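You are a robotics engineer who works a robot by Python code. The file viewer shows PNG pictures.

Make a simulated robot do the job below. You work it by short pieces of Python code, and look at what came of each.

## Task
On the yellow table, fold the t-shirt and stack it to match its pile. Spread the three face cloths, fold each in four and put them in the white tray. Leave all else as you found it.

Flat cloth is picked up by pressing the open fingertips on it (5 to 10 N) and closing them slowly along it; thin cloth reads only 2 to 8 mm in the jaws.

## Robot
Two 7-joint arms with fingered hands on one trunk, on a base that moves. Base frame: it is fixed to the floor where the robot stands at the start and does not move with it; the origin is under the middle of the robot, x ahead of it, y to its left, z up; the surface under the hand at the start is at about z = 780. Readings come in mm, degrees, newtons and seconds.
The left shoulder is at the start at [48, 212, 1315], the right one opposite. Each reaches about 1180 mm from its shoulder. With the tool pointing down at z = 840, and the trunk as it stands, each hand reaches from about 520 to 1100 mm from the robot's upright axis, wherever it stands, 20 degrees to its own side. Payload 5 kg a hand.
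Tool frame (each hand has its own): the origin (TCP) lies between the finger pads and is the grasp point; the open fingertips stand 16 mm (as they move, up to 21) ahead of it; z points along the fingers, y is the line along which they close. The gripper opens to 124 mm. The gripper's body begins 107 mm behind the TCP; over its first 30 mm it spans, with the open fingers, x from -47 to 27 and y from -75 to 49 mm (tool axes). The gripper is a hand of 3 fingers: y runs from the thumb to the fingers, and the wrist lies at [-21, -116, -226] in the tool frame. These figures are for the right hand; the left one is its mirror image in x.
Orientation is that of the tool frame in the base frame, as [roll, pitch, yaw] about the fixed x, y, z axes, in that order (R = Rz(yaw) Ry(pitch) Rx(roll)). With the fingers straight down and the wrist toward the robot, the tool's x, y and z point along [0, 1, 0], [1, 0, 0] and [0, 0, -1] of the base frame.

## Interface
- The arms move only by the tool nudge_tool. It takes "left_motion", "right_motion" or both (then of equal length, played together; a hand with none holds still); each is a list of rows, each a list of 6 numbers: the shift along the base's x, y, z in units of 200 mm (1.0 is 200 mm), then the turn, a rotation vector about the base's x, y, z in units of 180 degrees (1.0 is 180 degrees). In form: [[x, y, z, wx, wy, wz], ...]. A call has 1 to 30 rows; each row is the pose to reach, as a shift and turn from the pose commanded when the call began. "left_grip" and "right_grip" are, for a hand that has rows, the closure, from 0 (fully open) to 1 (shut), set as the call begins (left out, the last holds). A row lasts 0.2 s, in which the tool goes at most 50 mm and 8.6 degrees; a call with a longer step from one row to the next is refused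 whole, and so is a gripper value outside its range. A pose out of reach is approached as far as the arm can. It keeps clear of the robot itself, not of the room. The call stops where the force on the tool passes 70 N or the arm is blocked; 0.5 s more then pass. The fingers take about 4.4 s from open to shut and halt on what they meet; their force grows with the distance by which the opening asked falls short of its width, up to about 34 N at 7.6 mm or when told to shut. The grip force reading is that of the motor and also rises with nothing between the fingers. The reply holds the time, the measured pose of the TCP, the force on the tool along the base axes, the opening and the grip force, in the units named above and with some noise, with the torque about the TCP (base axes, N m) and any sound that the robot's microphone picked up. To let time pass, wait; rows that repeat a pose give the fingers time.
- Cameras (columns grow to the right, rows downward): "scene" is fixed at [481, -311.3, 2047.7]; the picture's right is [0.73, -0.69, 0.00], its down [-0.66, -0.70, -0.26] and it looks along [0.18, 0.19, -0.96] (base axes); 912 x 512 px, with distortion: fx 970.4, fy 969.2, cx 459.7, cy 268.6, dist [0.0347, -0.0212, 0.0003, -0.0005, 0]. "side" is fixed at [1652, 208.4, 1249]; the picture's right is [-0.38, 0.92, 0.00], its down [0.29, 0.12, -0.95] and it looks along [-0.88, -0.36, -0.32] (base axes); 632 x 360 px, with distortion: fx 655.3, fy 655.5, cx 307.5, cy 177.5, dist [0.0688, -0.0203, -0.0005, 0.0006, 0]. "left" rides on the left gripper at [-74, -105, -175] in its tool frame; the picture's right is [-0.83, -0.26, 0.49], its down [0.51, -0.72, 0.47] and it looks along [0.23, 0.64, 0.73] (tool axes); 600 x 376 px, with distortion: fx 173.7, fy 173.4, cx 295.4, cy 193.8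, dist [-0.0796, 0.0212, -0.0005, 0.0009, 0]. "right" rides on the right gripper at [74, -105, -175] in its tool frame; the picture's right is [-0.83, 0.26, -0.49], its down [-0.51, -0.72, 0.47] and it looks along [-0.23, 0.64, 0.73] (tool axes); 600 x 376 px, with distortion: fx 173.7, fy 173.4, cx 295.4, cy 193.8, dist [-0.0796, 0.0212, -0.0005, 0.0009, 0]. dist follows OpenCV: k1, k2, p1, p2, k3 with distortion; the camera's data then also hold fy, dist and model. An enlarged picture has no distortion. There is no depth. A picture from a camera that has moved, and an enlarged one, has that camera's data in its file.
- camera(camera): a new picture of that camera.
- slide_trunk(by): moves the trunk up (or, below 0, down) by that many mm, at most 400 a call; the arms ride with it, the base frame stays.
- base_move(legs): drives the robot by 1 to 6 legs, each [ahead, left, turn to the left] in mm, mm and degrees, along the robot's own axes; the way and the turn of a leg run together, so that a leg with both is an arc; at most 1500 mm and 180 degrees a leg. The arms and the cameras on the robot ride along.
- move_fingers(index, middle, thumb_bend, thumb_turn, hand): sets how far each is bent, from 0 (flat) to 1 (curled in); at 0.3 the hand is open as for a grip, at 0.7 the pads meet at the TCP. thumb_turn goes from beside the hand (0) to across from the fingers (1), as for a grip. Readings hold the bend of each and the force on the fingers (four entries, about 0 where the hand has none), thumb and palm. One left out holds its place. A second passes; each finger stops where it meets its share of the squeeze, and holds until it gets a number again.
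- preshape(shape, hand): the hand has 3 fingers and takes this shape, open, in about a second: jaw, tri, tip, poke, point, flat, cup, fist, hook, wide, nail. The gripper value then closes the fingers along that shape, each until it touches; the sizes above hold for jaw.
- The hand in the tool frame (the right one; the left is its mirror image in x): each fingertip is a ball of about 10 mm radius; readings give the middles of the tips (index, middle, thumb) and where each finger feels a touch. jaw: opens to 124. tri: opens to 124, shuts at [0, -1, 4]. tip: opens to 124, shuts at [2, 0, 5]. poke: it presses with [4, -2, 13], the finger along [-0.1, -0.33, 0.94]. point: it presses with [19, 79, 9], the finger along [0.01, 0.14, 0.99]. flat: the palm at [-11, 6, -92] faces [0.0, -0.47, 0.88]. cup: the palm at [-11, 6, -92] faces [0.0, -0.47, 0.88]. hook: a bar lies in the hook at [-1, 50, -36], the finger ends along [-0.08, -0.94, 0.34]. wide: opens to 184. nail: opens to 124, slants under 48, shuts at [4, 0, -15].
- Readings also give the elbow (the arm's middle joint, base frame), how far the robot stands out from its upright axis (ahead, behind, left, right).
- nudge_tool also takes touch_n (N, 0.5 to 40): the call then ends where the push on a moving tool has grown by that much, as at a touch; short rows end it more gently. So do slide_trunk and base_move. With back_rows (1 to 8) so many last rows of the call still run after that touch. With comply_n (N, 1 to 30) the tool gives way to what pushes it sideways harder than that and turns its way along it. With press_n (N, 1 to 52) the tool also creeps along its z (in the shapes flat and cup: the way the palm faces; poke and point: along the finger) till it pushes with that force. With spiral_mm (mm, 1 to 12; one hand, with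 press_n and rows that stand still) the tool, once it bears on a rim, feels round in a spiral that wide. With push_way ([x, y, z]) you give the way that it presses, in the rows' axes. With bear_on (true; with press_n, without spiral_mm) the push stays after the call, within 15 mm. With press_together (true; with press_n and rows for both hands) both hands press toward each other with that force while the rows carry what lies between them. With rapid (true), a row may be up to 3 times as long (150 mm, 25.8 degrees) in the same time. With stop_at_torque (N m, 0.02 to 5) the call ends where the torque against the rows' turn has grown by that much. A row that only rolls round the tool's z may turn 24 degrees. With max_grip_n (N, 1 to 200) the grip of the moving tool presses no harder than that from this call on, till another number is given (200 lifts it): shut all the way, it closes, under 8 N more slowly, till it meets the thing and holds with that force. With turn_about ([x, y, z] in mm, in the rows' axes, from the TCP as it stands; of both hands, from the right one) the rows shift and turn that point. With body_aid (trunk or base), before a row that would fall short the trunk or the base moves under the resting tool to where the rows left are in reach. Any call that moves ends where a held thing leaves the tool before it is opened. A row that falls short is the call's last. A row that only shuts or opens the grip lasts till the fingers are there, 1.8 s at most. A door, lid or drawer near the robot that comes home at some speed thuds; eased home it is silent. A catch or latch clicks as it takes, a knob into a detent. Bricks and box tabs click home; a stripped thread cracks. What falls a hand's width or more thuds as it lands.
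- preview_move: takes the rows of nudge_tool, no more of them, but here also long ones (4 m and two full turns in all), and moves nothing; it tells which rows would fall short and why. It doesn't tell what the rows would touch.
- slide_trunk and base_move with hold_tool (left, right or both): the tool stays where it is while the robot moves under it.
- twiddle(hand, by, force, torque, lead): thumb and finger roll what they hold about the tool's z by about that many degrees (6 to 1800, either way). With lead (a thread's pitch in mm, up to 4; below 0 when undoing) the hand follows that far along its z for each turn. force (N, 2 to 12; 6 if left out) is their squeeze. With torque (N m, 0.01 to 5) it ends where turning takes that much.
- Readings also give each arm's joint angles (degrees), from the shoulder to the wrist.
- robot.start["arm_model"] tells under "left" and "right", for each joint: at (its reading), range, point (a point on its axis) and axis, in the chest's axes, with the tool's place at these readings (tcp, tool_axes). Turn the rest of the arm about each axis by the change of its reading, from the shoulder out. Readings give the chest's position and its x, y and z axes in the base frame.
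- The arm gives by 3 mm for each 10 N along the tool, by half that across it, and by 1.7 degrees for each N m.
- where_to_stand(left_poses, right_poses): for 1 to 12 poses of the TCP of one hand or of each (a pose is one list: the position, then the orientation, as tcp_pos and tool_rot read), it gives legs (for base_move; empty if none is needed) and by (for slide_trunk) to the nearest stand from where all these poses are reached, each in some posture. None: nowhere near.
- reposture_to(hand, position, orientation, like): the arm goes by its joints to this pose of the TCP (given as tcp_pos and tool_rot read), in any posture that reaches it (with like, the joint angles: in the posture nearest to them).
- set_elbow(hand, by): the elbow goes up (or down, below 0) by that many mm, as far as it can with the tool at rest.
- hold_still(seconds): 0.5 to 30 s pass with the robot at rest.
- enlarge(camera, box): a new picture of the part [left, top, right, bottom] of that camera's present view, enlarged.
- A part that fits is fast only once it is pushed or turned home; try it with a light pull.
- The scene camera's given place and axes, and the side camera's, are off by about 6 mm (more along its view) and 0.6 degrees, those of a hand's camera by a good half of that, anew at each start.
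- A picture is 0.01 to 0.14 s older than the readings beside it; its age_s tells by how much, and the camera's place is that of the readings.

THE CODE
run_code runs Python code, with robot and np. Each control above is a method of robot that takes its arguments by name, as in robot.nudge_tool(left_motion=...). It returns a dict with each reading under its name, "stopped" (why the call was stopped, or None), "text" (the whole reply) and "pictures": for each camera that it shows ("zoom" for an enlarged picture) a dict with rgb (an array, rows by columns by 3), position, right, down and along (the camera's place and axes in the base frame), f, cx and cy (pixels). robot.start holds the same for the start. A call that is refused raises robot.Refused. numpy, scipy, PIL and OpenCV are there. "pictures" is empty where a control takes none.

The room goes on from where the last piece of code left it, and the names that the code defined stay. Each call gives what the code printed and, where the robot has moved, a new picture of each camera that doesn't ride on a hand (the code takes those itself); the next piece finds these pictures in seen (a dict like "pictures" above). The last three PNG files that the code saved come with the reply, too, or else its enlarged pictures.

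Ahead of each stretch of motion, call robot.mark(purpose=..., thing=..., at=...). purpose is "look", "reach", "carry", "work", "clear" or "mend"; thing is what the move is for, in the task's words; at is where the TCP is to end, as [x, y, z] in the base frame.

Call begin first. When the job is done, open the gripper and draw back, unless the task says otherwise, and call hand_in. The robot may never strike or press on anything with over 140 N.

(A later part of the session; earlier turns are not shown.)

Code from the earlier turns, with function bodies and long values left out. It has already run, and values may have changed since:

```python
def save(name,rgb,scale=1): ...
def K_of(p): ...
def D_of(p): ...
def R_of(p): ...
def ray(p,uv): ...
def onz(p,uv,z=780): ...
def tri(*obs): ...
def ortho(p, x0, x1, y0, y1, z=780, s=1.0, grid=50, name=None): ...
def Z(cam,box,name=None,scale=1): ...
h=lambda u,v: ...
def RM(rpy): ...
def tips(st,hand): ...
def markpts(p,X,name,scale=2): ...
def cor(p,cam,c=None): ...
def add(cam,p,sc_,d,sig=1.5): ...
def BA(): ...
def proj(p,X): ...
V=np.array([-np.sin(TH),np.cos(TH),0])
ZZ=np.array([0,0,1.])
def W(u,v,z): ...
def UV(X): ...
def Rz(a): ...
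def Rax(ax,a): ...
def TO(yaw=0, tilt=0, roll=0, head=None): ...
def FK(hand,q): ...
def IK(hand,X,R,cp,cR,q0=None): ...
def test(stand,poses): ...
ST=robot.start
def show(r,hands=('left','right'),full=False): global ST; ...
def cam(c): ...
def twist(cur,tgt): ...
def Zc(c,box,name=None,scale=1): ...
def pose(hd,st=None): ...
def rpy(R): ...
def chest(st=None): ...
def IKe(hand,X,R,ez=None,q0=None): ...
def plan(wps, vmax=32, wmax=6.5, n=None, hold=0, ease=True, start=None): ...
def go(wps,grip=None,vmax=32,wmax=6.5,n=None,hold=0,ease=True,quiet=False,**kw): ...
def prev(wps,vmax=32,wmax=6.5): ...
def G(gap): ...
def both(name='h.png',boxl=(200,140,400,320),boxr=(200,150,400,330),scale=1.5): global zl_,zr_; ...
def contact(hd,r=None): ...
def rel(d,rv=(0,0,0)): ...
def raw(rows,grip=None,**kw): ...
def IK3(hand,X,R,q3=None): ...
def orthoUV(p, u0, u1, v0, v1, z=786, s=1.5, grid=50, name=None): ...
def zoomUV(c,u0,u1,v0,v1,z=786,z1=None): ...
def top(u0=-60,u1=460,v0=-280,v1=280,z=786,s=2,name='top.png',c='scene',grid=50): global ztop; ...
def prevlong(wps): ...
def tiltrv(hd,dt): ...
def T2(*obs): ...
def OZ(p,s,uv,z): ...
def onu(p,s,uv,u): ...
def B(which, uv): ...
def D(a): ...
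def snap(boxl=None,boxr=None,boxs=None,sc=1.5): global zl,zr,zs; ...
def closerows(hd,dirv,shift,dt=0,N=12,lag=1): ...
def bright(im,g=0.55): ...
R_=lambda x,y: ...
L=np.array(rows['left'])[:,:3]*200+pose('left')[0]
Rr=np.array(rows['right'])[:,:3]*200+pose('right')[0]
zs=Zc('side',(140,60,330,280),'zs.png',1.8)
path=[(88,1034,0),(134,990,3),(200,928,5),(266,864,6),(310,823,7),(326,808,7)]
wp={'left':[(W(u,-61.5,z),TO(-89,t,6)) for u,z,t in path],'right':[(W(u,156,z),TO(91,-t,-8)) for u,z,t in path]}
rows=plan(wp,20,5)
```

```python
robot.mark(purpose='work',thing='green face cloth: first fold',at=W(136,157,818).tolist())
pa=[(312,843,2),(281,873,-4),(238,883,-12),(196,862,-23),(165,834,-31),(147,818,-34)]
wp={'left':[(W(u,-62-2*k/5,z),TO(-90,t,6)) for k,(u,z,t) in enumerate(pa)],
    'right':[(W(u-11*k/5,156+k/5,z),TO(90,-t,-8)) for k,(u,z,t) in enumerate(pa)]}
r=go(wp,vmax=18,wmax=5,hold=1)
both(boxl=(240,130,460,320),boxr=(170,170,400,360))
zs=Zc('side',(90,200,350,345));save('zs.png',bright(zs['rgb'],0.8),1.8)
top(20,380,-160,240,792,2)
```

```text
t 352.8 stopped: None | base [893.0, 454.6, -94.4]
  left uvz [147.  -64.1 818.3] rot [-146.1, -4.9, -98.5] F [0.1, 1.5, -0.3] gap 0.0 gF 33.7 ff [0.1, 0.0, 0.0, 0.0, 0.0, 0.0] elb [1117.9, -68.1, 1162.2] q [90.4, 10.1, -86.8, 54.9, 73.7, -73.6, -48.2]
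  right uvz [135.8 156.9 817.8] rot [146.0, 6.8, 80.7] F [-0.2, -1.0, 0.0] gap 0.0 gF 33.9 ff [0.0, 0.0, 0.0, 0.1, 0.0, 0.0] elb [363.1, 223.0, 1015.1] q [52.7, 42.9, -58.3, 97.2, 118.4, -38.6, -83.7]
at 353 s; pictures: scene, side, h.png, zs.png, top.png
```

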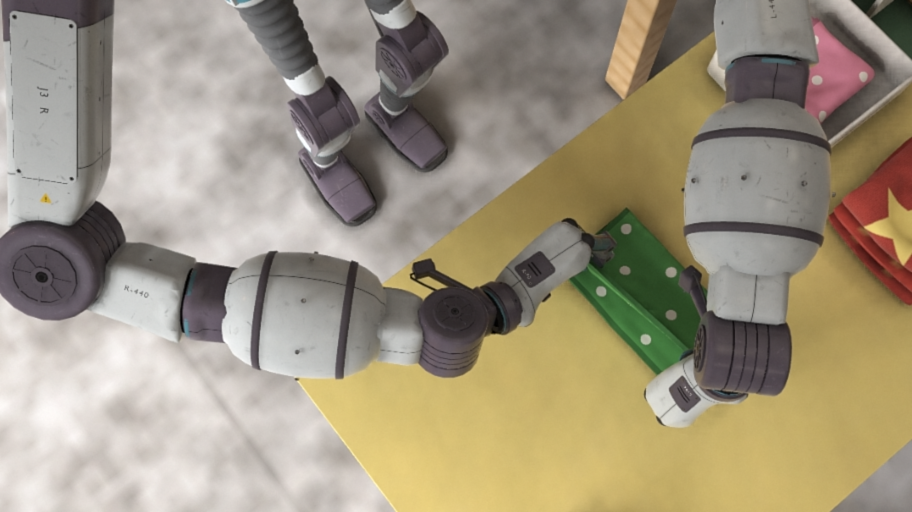

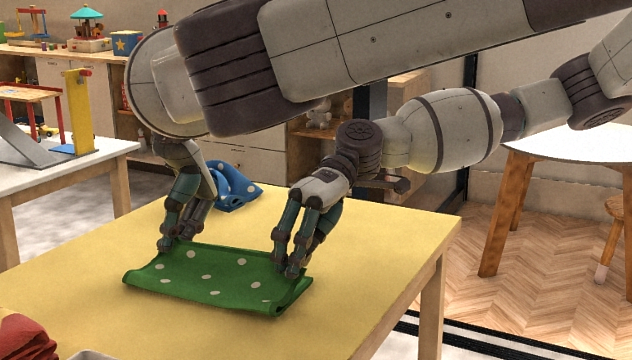

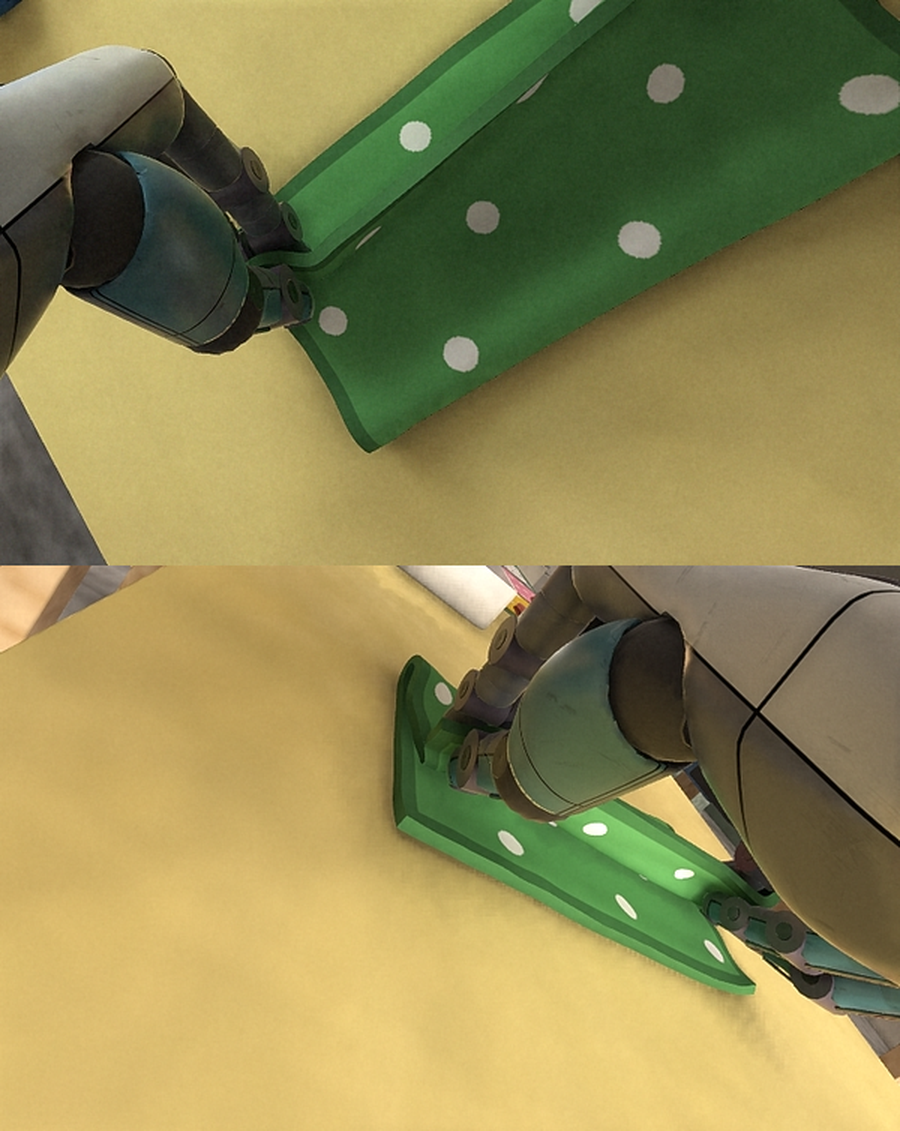

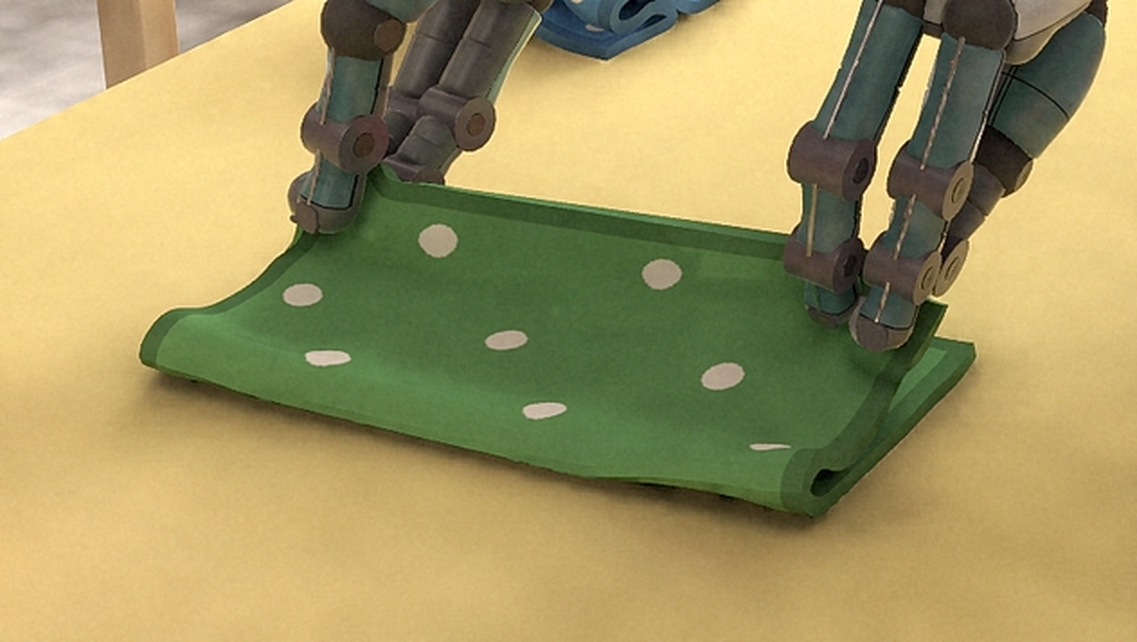

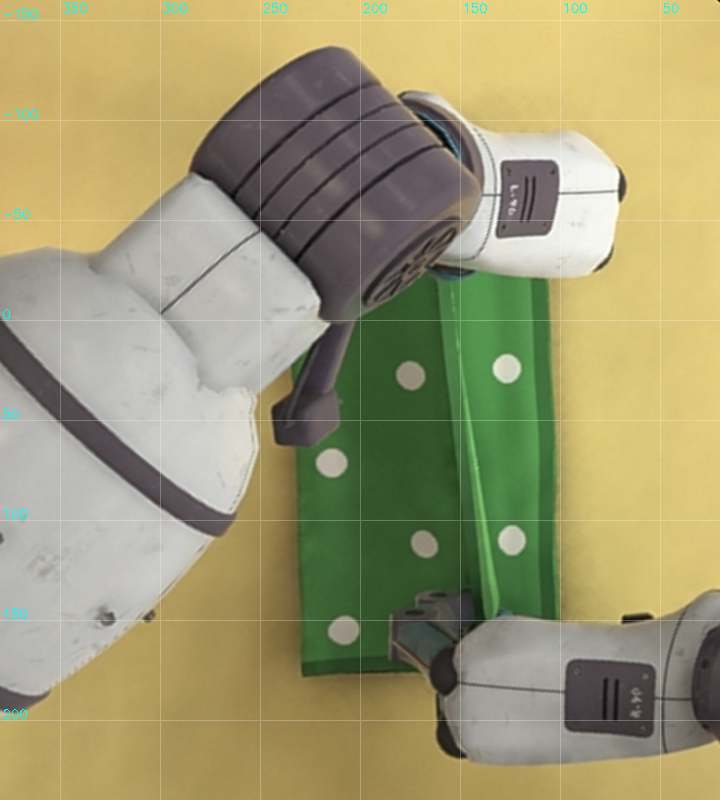

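```python
robot.mark(purpose='clear',thing='green face cloth',at=W(85,157,850).tolist())
r=go({'left':[(W(143,-64,821),TO(-90,-32,6))],'right':[(W(134,157,821),TO(90,32,-8))]},grip={'left':G(30),'right':G(30)},n=5)
r=go({'left':[(W(122,-64,824),TO(-90,-22,4)),(W(98,-64,842),TO(-88,-10,0))],'right':[(W(112,157,825),TO(90,22,-5)),(W(84,157,848),TO(88,10,0))]},vmax=14,wmax=5,hold=1)
both(boxl=(240,110,500,340),boxr=(170,170,400,360))
zs=Zc('side',(90,200,350,345));save('zs.png',bright(zs['rgb'],0.8),1.8)
top(20,380,-160,240,792,2)
```

```text
t 354.7 stopped: None | base [893.0, 454.6, -94.4]
  left uvz [144.2 -64.1 820.7] rot [-147.4, -5.1, -98.3] F [0.2, 0.0, -0.1] gap 32.4 gF 0.0 ff [0.0, 0.0, 0.0, 0.0, 0.0, 0.0] elb [1122.9, -66.8, 1162.1] q [90.3, 10.6, -86.1, 55.6, 74.1, -73.0, -48.3]
  right uvz [135.  157.4 821. ] rot [147.6, 6.6, 80.7] F [-0.2, 0.0, 0.3] gap 31.2 gF 0.1 ff [0.0, 0.0, 0.0, 0.0, 0.0, 0.0] elb [359.0, 219.1, 1023.0] q [54.0, 43.5, -59.6, 98.2, 116.3, -37.9, -80.7]
t 356.6 stopped: None | base [893.0, 454.6, -94.4]
  left uvz [ 97.3 -63.8 841.9] rot [-170.0, 0.1, -92.7] F [-0.2, -0.2, -0.2] gap 32.4 gF 0.1 ff [0.0, 0.0, 0.0, 0.0, 0.0, 0.1] elb [1143.0, -56.9, 1135.9] q [85.9, 12.7, -73.5, 54.3, 87.0, -68.3, -54.1]
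  right uvz [ 82.9 156.6 848. ] rot [170.0, 0.1, 82.9] F [-0.2, 0.0, 0.4] gap 31.2 gF 0.1 ff [0.0, 0.0, 0.1, 0.0, 0.0, 0.1] elb [333.0, 162.1, 1111.0] q [71.9, 47.4, -73.0, 102.6, 97.3, -48.0, -49.3]
at 357 s; pictures: scene, side, h.png, zs.png, top.png
```

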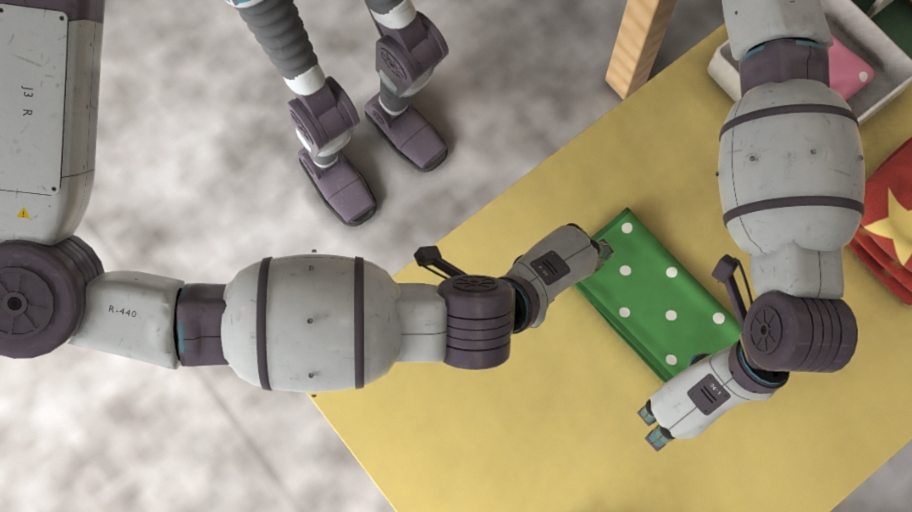

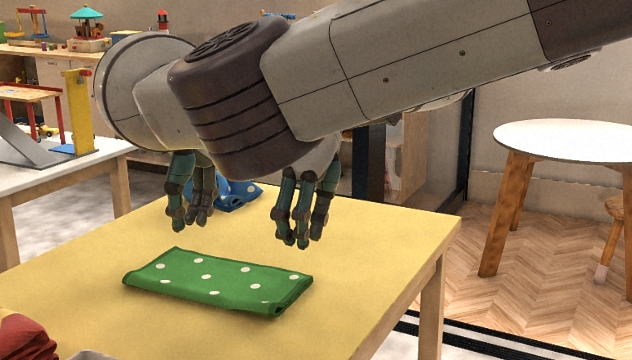

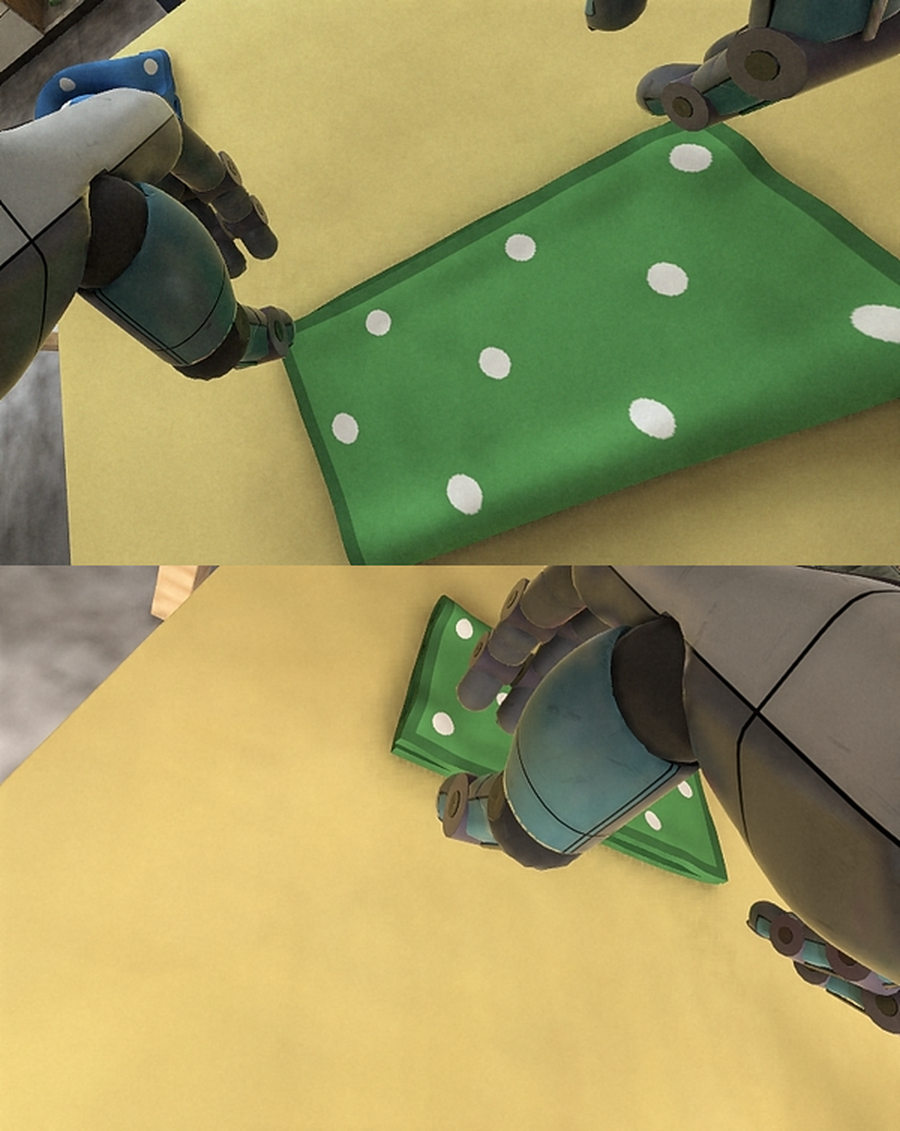

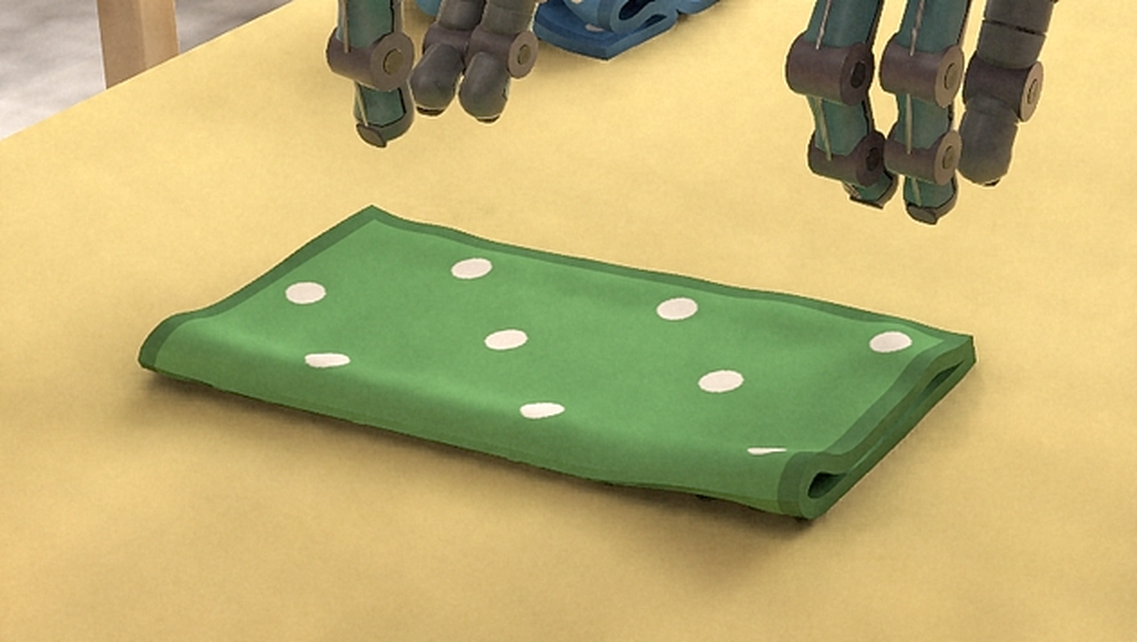

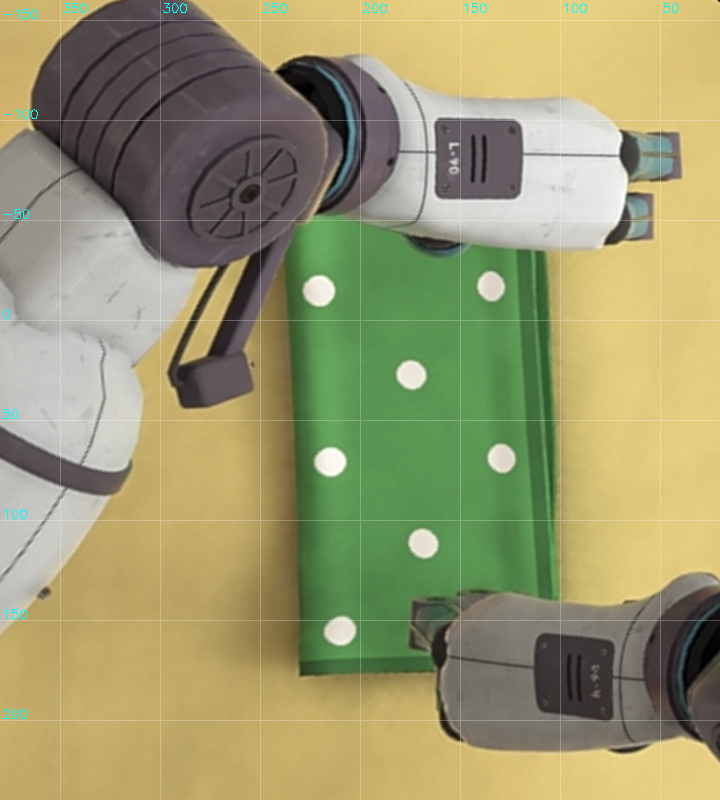

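```python
print('far edge',OZ(*B('l',(300,425)),792),OZ(*B('l',(345,550)),795),OZ(zs,1.8,(372,206),795),OZ(zs,1.8,(260,275),792))
robot.mark(purpose='reach',thing='green face cloth: far end for the second fold',at=W(171,-59,802).tolist())
wp={'left':[(W(125,-63,852),TO(-60,-8)),(W(166,-60,838),TO(-14,-6)),(W(171,-59,809),TO(0,-4))],
    'right':[(W(50,160,880),TO(87,6)),(W(0,165,918),TO(85,0)),(W(-10,165,925),TO(85,0))]}
r=go(wp,grip={'left':G(53)},vmax=24,wmax=6.5)
print([UV(t).round(0) for t in tips(ST,'left')])
zl=Zc('left',(230,150,430,330));save('zl.png',bright(zl['rgb'],0.8),1.5)
```

```text
far edge [170. -85. 792.] [229. -82. 795.] [111. -81. 795.] [173. -84. 792.]
t 360.3 stopped: None | base [893.0, 454.6, -94.4]
  left uvz [171.3 -59.4 809.5] rot [-176.2, 0.1, -4.8] F [-0.4, -0.1, -0.4] gap 52.8 gF 0.0 ff [0.0, 0.0, 0.0, 0.0, 0.1, 0.0] elb [1246.8, -13.1, 1092.0] q [78.3, 25.3, -75.7, 81.1, 34.3, -66.9, 59.9]
  right uvz [-10.1 165.1 925.5] rot [-179.8, 0.1, 80.0] F [0.1, 0.0, 0.2] gap 31.2 gF 0.2 ff [0.0, 0.0, 0.1, 0.1, 0.0, 0.0] elb [284.0, 189.0, 1178.1] q [79.6, 56.4, -72.9, 110.2, 94.6, -57.8, -39.6]
[array([164., -96., 802.]), array([188., -95., 803.]), array([171., -21., 809.])]
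at 360 s; pictures: scene, side, zl.png
```

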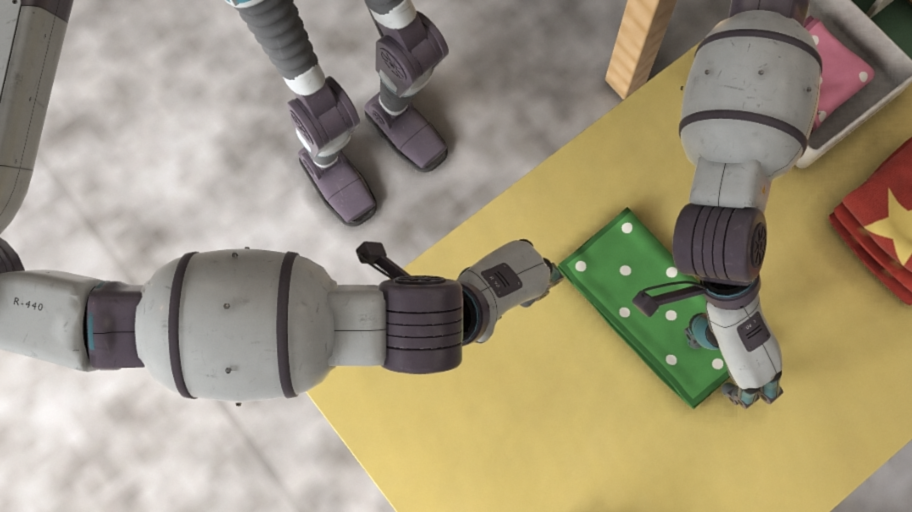

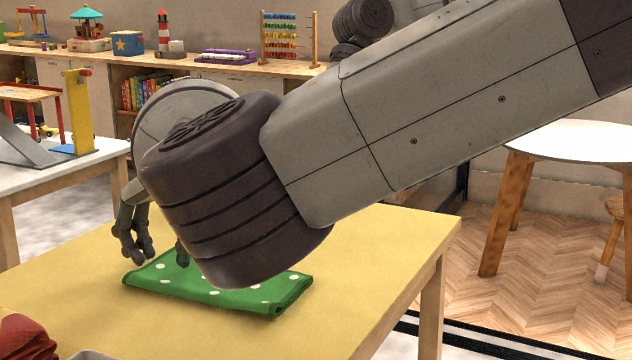

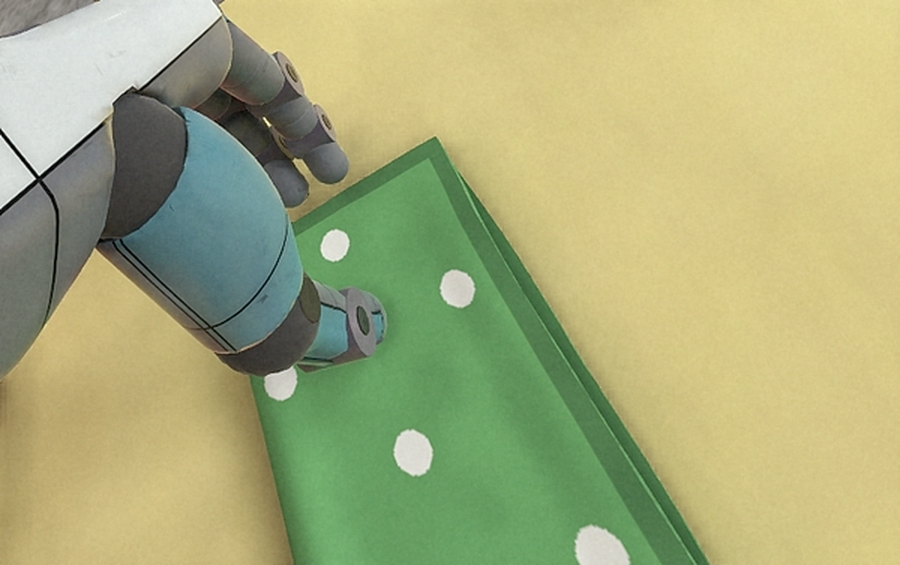

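```python
robot.mark(purpose='work',thing='green face cloth: pinch up the far end',at=W(171,-37,800).tolist())
r=raw({'left':[rel(-1*V-5*ZZ),rel(-2*V-8*ZZ),rel(-2*V-8*ZZ),rel(-2*V-8*ZZ),rel(-2*V-8*ZZ)]},press_n=7)
print(contact('left'),[UV(t).round(0) for t in tips(ST,'left')],r['left_finger forces'])
r=raw({'left':closerows('left',V,24,0.8,12)},grip={'left':1},press_n=7)
print(contact('left'),[UV(t).round(0) for t in tips(ST,'left')],r['left_finger forces'])
zl=Zc('left',(230,150,430,330));save('zl.png',bright(zl['rgb'],0.8),1.5)
zs=Zc('side',(90,200,350,345));save('zs.png',bright(zs['rgb'],0.8),1.8)
top(20,380,-160,240,792,2)
```

```text
t 361.8 stopped: None | base [893.0, 454.6, -94.4]
  left uvz [170.7 -60.7 800.3] rot [-176.7, 0.3, -4.8] F [1.3, 0.9, 8.6] gap 52.8 gF 0.1 ff [6.7, 0.0, 0.1, 0.0, 0.1, 0.0] elb [1245.1, -11.1, 1085.8] q [77.6, 24.9, -75.7, 80.2, 33.3, -65.8, 59.9]
[ -5. -23.] [array([161., -96., 794.]), array([187., -96., 794.]), array([171., -22., 798.])] [6.7, 0.0, 0.1, 0.0, 0.1, 0.0]
t 364.7 stopped: None | base [893.0, 454.6, -94.4]
  left uvz [169.7 -37.6 801.5] rot [-177.1, 0.2, -5.2] F [-1.3, -0.6, 6.7] gap 0.0 gF 33.7 ff [0.0, 0.0, 0.1, 0.0, 0.1, 0.1] elb [1259.1, -3.0, 1080.9] q [76.4, 26.7, -75.6, 84.9, 31.5, -67.4, 61.8]
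[-1. 10.] [array([161., -43., 796.]), array([188., -41., 797.]), array([169., -21., 798.])] [0.0, 0.0, 0.1, 0.0, 0.1, 0.1]
at 365 s; pictures: scene, side, zl.png, zs.png, top.png
```

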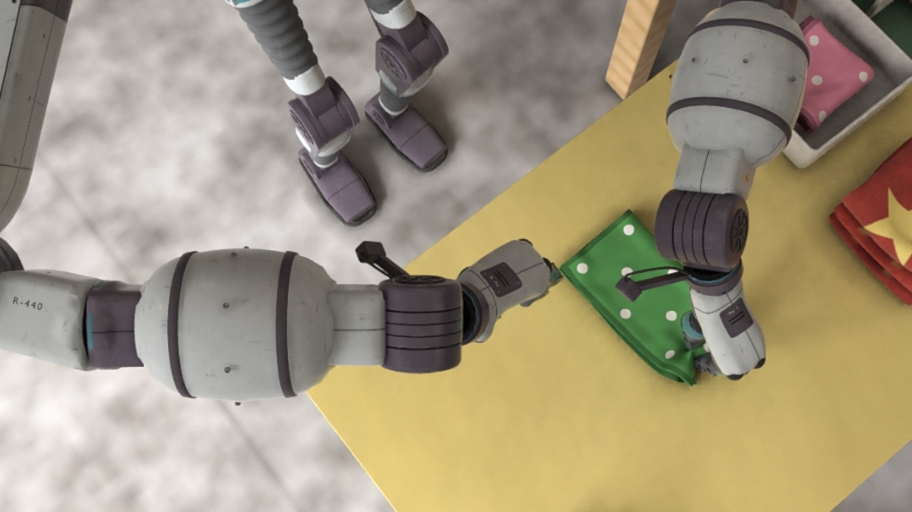

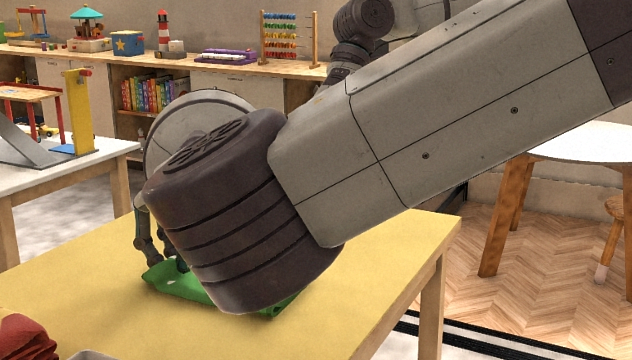

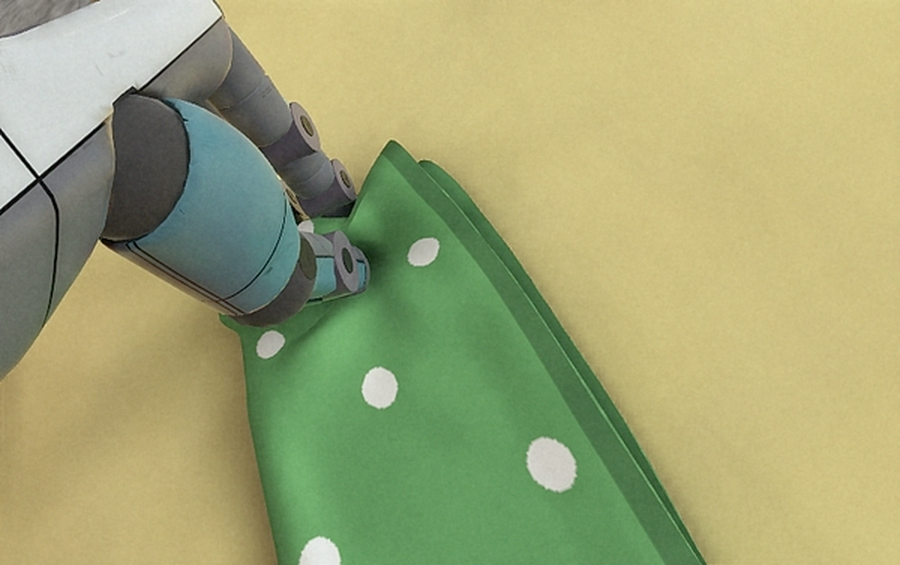

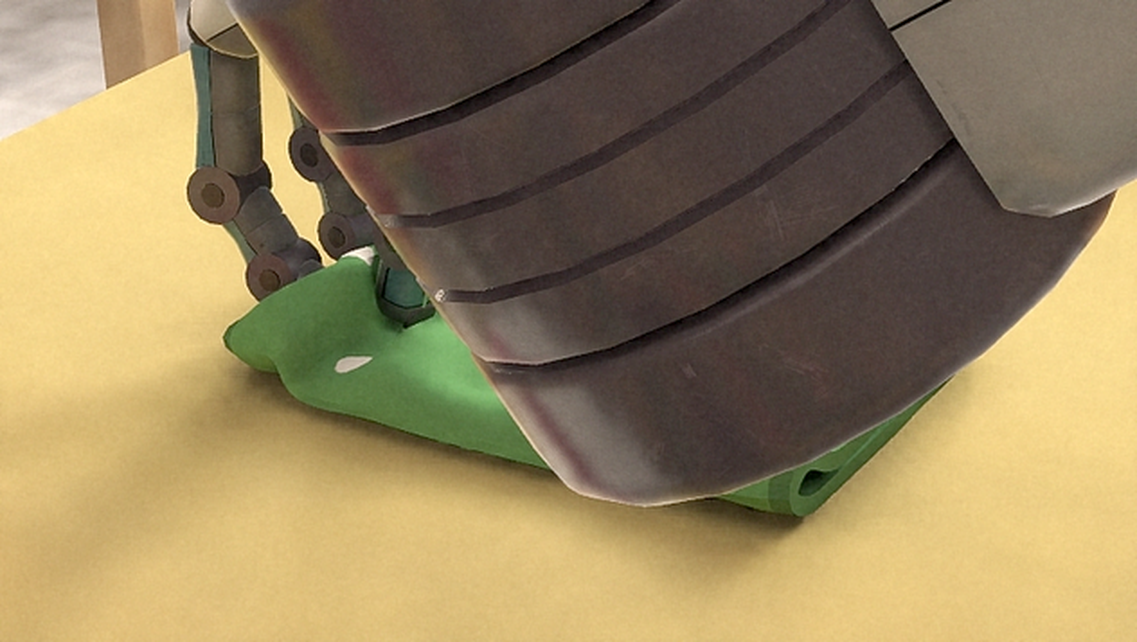

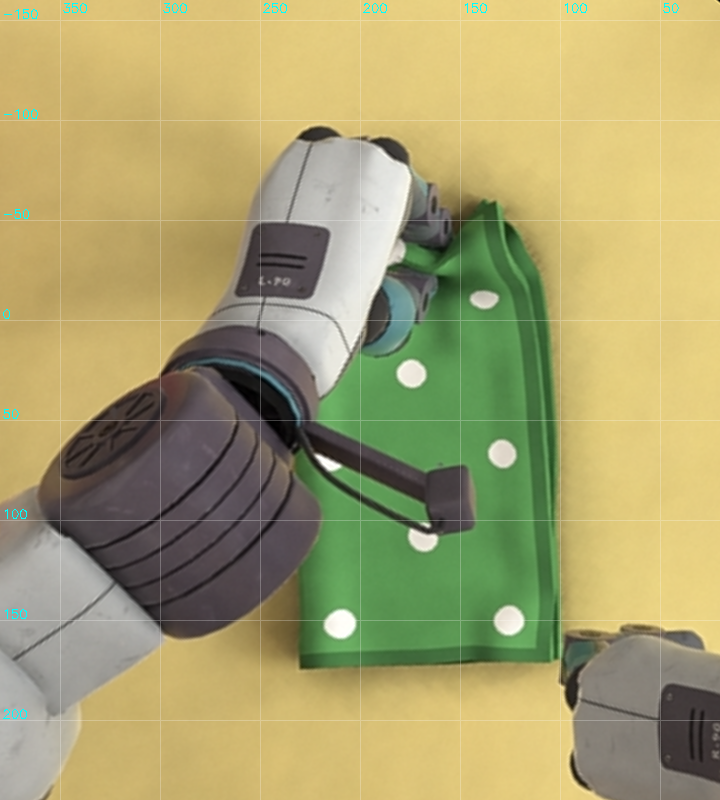

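```python
robot.mark(purpose='work',thing='green face cloth: second fold',at=W(163,109,834).tolist())
r=go({'left':[(W(169,-16,832),TO(0,-3)),(W(168,20,863),TO(0,2)),(W(166,56,869),TO(1,11)),(W(164,87,857),TO(2,23)),(W(163,109,834),TO(2,34))]},vmax=15,wmax=5)
zl=Zc('left',(230,150,430,330));save('zl.png',bright(zl['rgb'],0.8),1.5)
top(20,380,-60,300,802,2)
```

```text
t 368.2 stopped: None | base [893.0, 454.6, -94.4]
  left uvz [163.8 109.8 830.6] rot [146.2, -0.1, -2.6] F [-0.4, 0.1, -0.3] gap 0.0 gF 33.7 ff [0.0, 0.0, 0.0, 0.0, 0.1, 0.0] elb [1334.0, 89.0, 1017.9] q [62.1, 35.9, -85.3, 115.0, -25.6, -80.1, 91.8]
at 369 s; pictures: scene, side, zl.png, top.png
```

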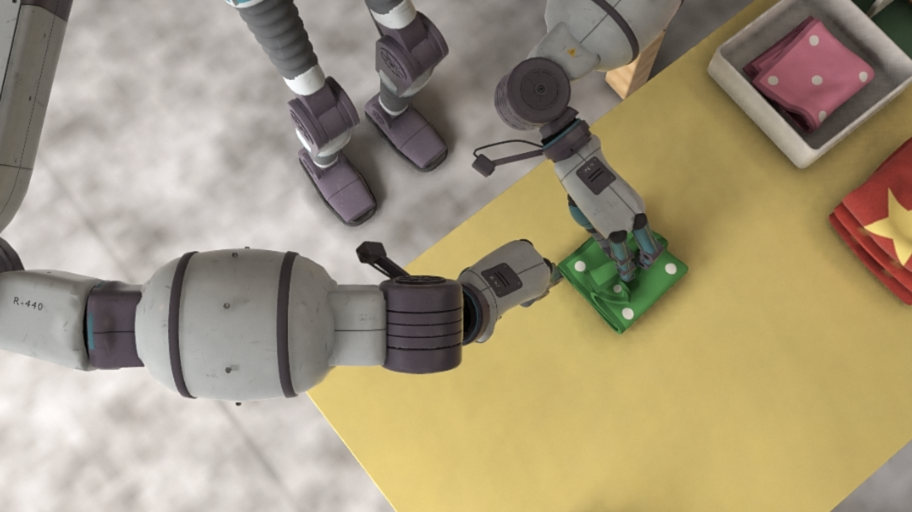

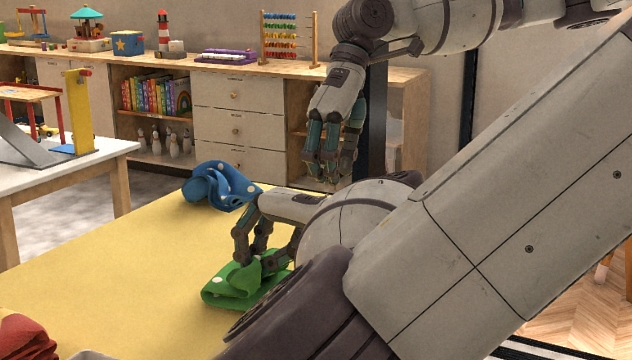

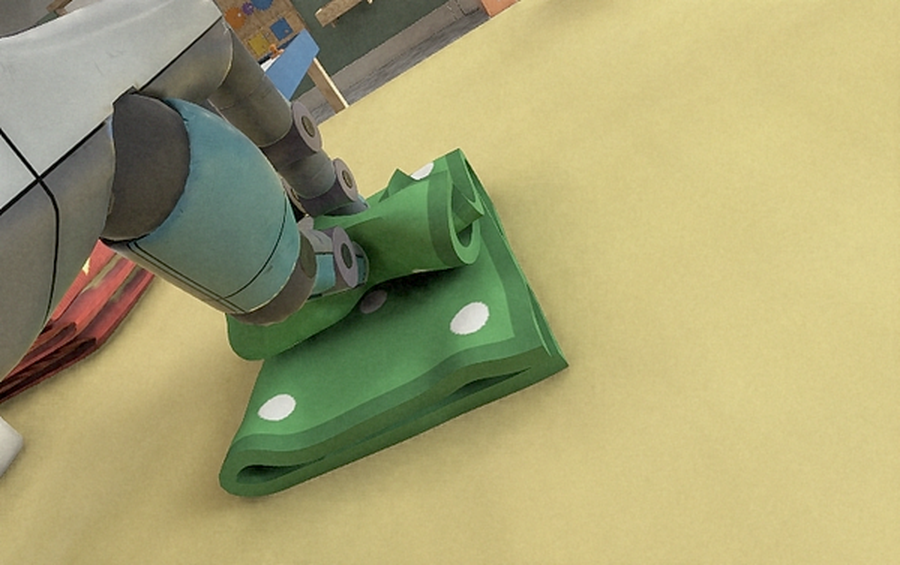

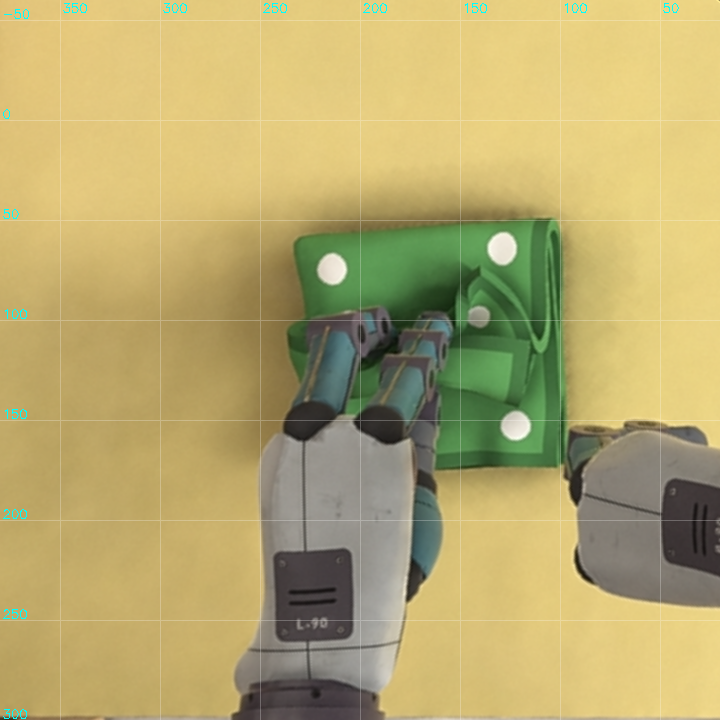

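```python
robot.mark(purpose='clear',thing='green face cloth',at=W(165,118,896).tolist())
r=go({'left':[(W(163,112,838),TO(2,32))]},grip={'left':G(44)},n=6)
r=go({'left':[(W(163,123,866),TO(1,22)),(W(165,116,896),TO(0,4))]},vmax=14,wmax=5,hold=1)
both(boxl=(230,150,430,330),boxr=(200,130,360,260))
top(20,380,-60,300,802,2)
```

```text
t 370.2 stopped: None | base [893.0, 454.6, -94.4]
  left uvz [163.5 112.1 837.3] rot [147.9, 0.2, -3.1] F [-0.2, 0.5, -0.5] gap 45.6 gF 0.0 ff [0.0, 0.0, 0.1, 0.0, 0.0, 0.0] elb [1337.1, 87.1, 1020.9] q [62.5, 36.4, -84.5, 116.2, -23.0, -79.9, 90.6]
t 372.2 stopped: None | base [893.0, 454.6, -94.4]
  left uvz [164.6 116.2 897. ] rot [176.0, 0.1, -5.0] F [-0.4, 0.1, 0.1] gap 45.6 gF 0.0 ff [0.0, 0.0, 0.0, 0.1, 0.0, 0.0] elb [1333.9, 36.0, 1082.0] q [72.8, 36.3, -74.6, 117.8, 21.5, -85.3, 74.6]
at 372 s; pictures: scene, side, h.png, top.png
```

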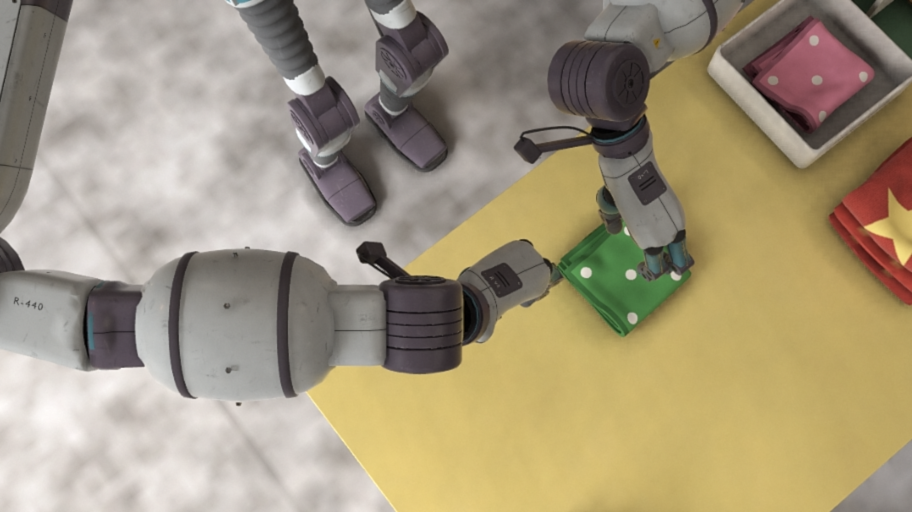

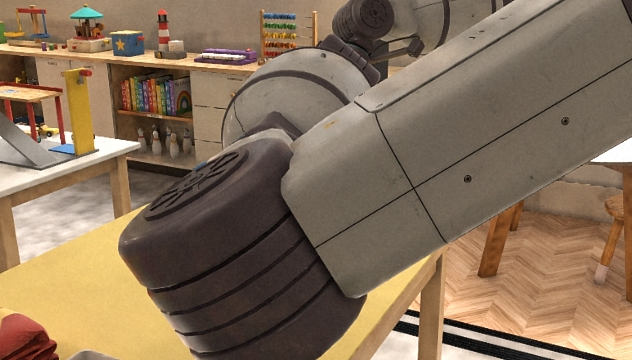

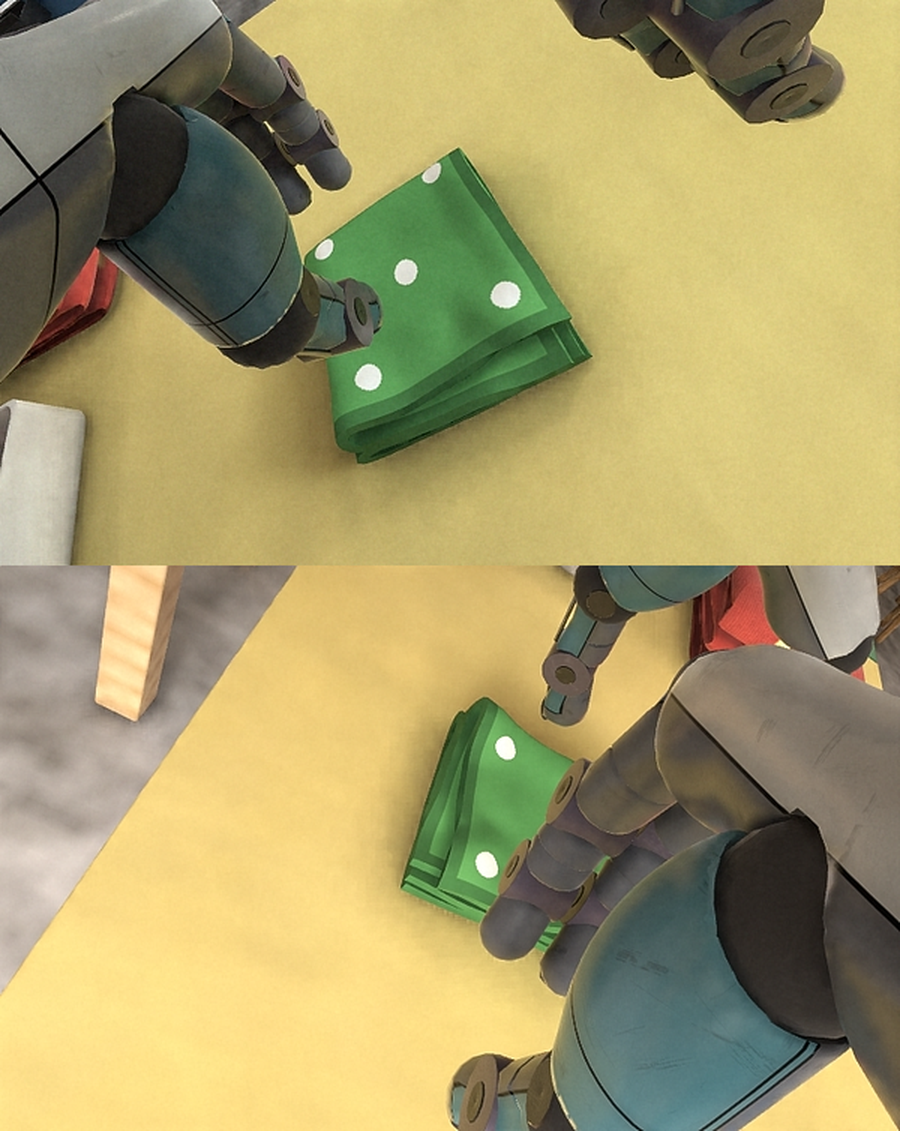

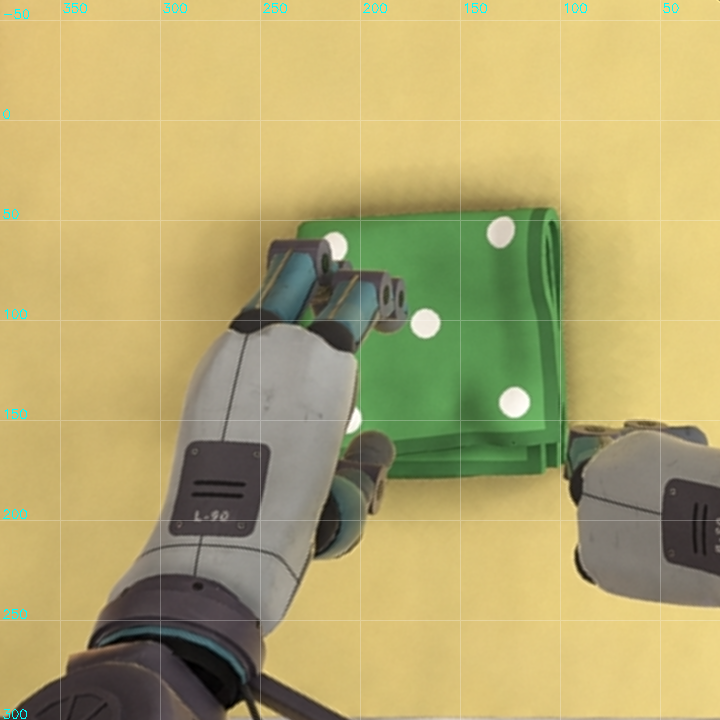

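```python
robot.mark(purpose='reach',thing='folded green face cloth',at=W(164,64,804).tolist())
r=go({'left':[(W(164,74,862),TO(1,-7)),(W(164,64,814),TO(2,-11))]},vmax=18,wmax=5)
print([UV(t).round(0) for t in tips(ST,'left')])
r=raw({'left':[rel(-4*ZZ),rel(-7*ZZ),rel(-7*ZZ),rel(-7*ZZ),rel(-7*ZZ)]},press_n=7)
print(contact('left'),[UV(t).round(0) for t in tips(ST,'left')],r['left_finger forces'])
zl=Zc('left',(230,150,430,330));save('zl.png',bright(zl['rgb'],0.8),1.5)
zr=Zc('right',(260,85,330,150),'zr.png',1.5)
zc=Zc('scene',(725,0,895,150));save('zc.png',bright(zc['rgb'],0.7),1.2)
```

```text
t 374.2 stopped: None | base [893.0, 454.6, -94.4]
  left uvz [164.5  64.1 812.4] rot [-169.1, -0.3, -3.0] F [-0.2, -0.1, 0.0] gap 45.6 gF 0.0 ff [0.0, 0.0, 0.0, 0.0, 0.1, 0.0] elb [1286.9, 17.1, 1070.1] q [73.4, 30.2, -74.0, 97.9, 35.4, -79.9, 66.4]
[array([156.,  33., 802.]), array([181.,  34., 801.]), array([163.,  97., 815.])]
t 375.4 stopped: None | base [893.0, 454.6, -94.4]
  left uvz [164.1  63.3 803.6] rot [-169.7, -0.1, -3.0] F [0.0, -1.3, 9.4] gap 44.4 gF 0.0 ff [7.8, 0.0, 0.1, 0.0, 0.1, 0.0] elb [1287.1, 20.2, 1065.1] q [72.6, 30.1, -74.0, 97.4, 34.2, -78.8, 66.6]
[-11. -23.] [array([156.,  33., 793.]), array([181.,  33., 793.]), array([163.,  98., 806.])] [7.8, 0.0, 0.1, 0.0, 0.1, 0.0]
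at 375 s; pictures: scene, side, zl.png, zr.png, zc.png
```

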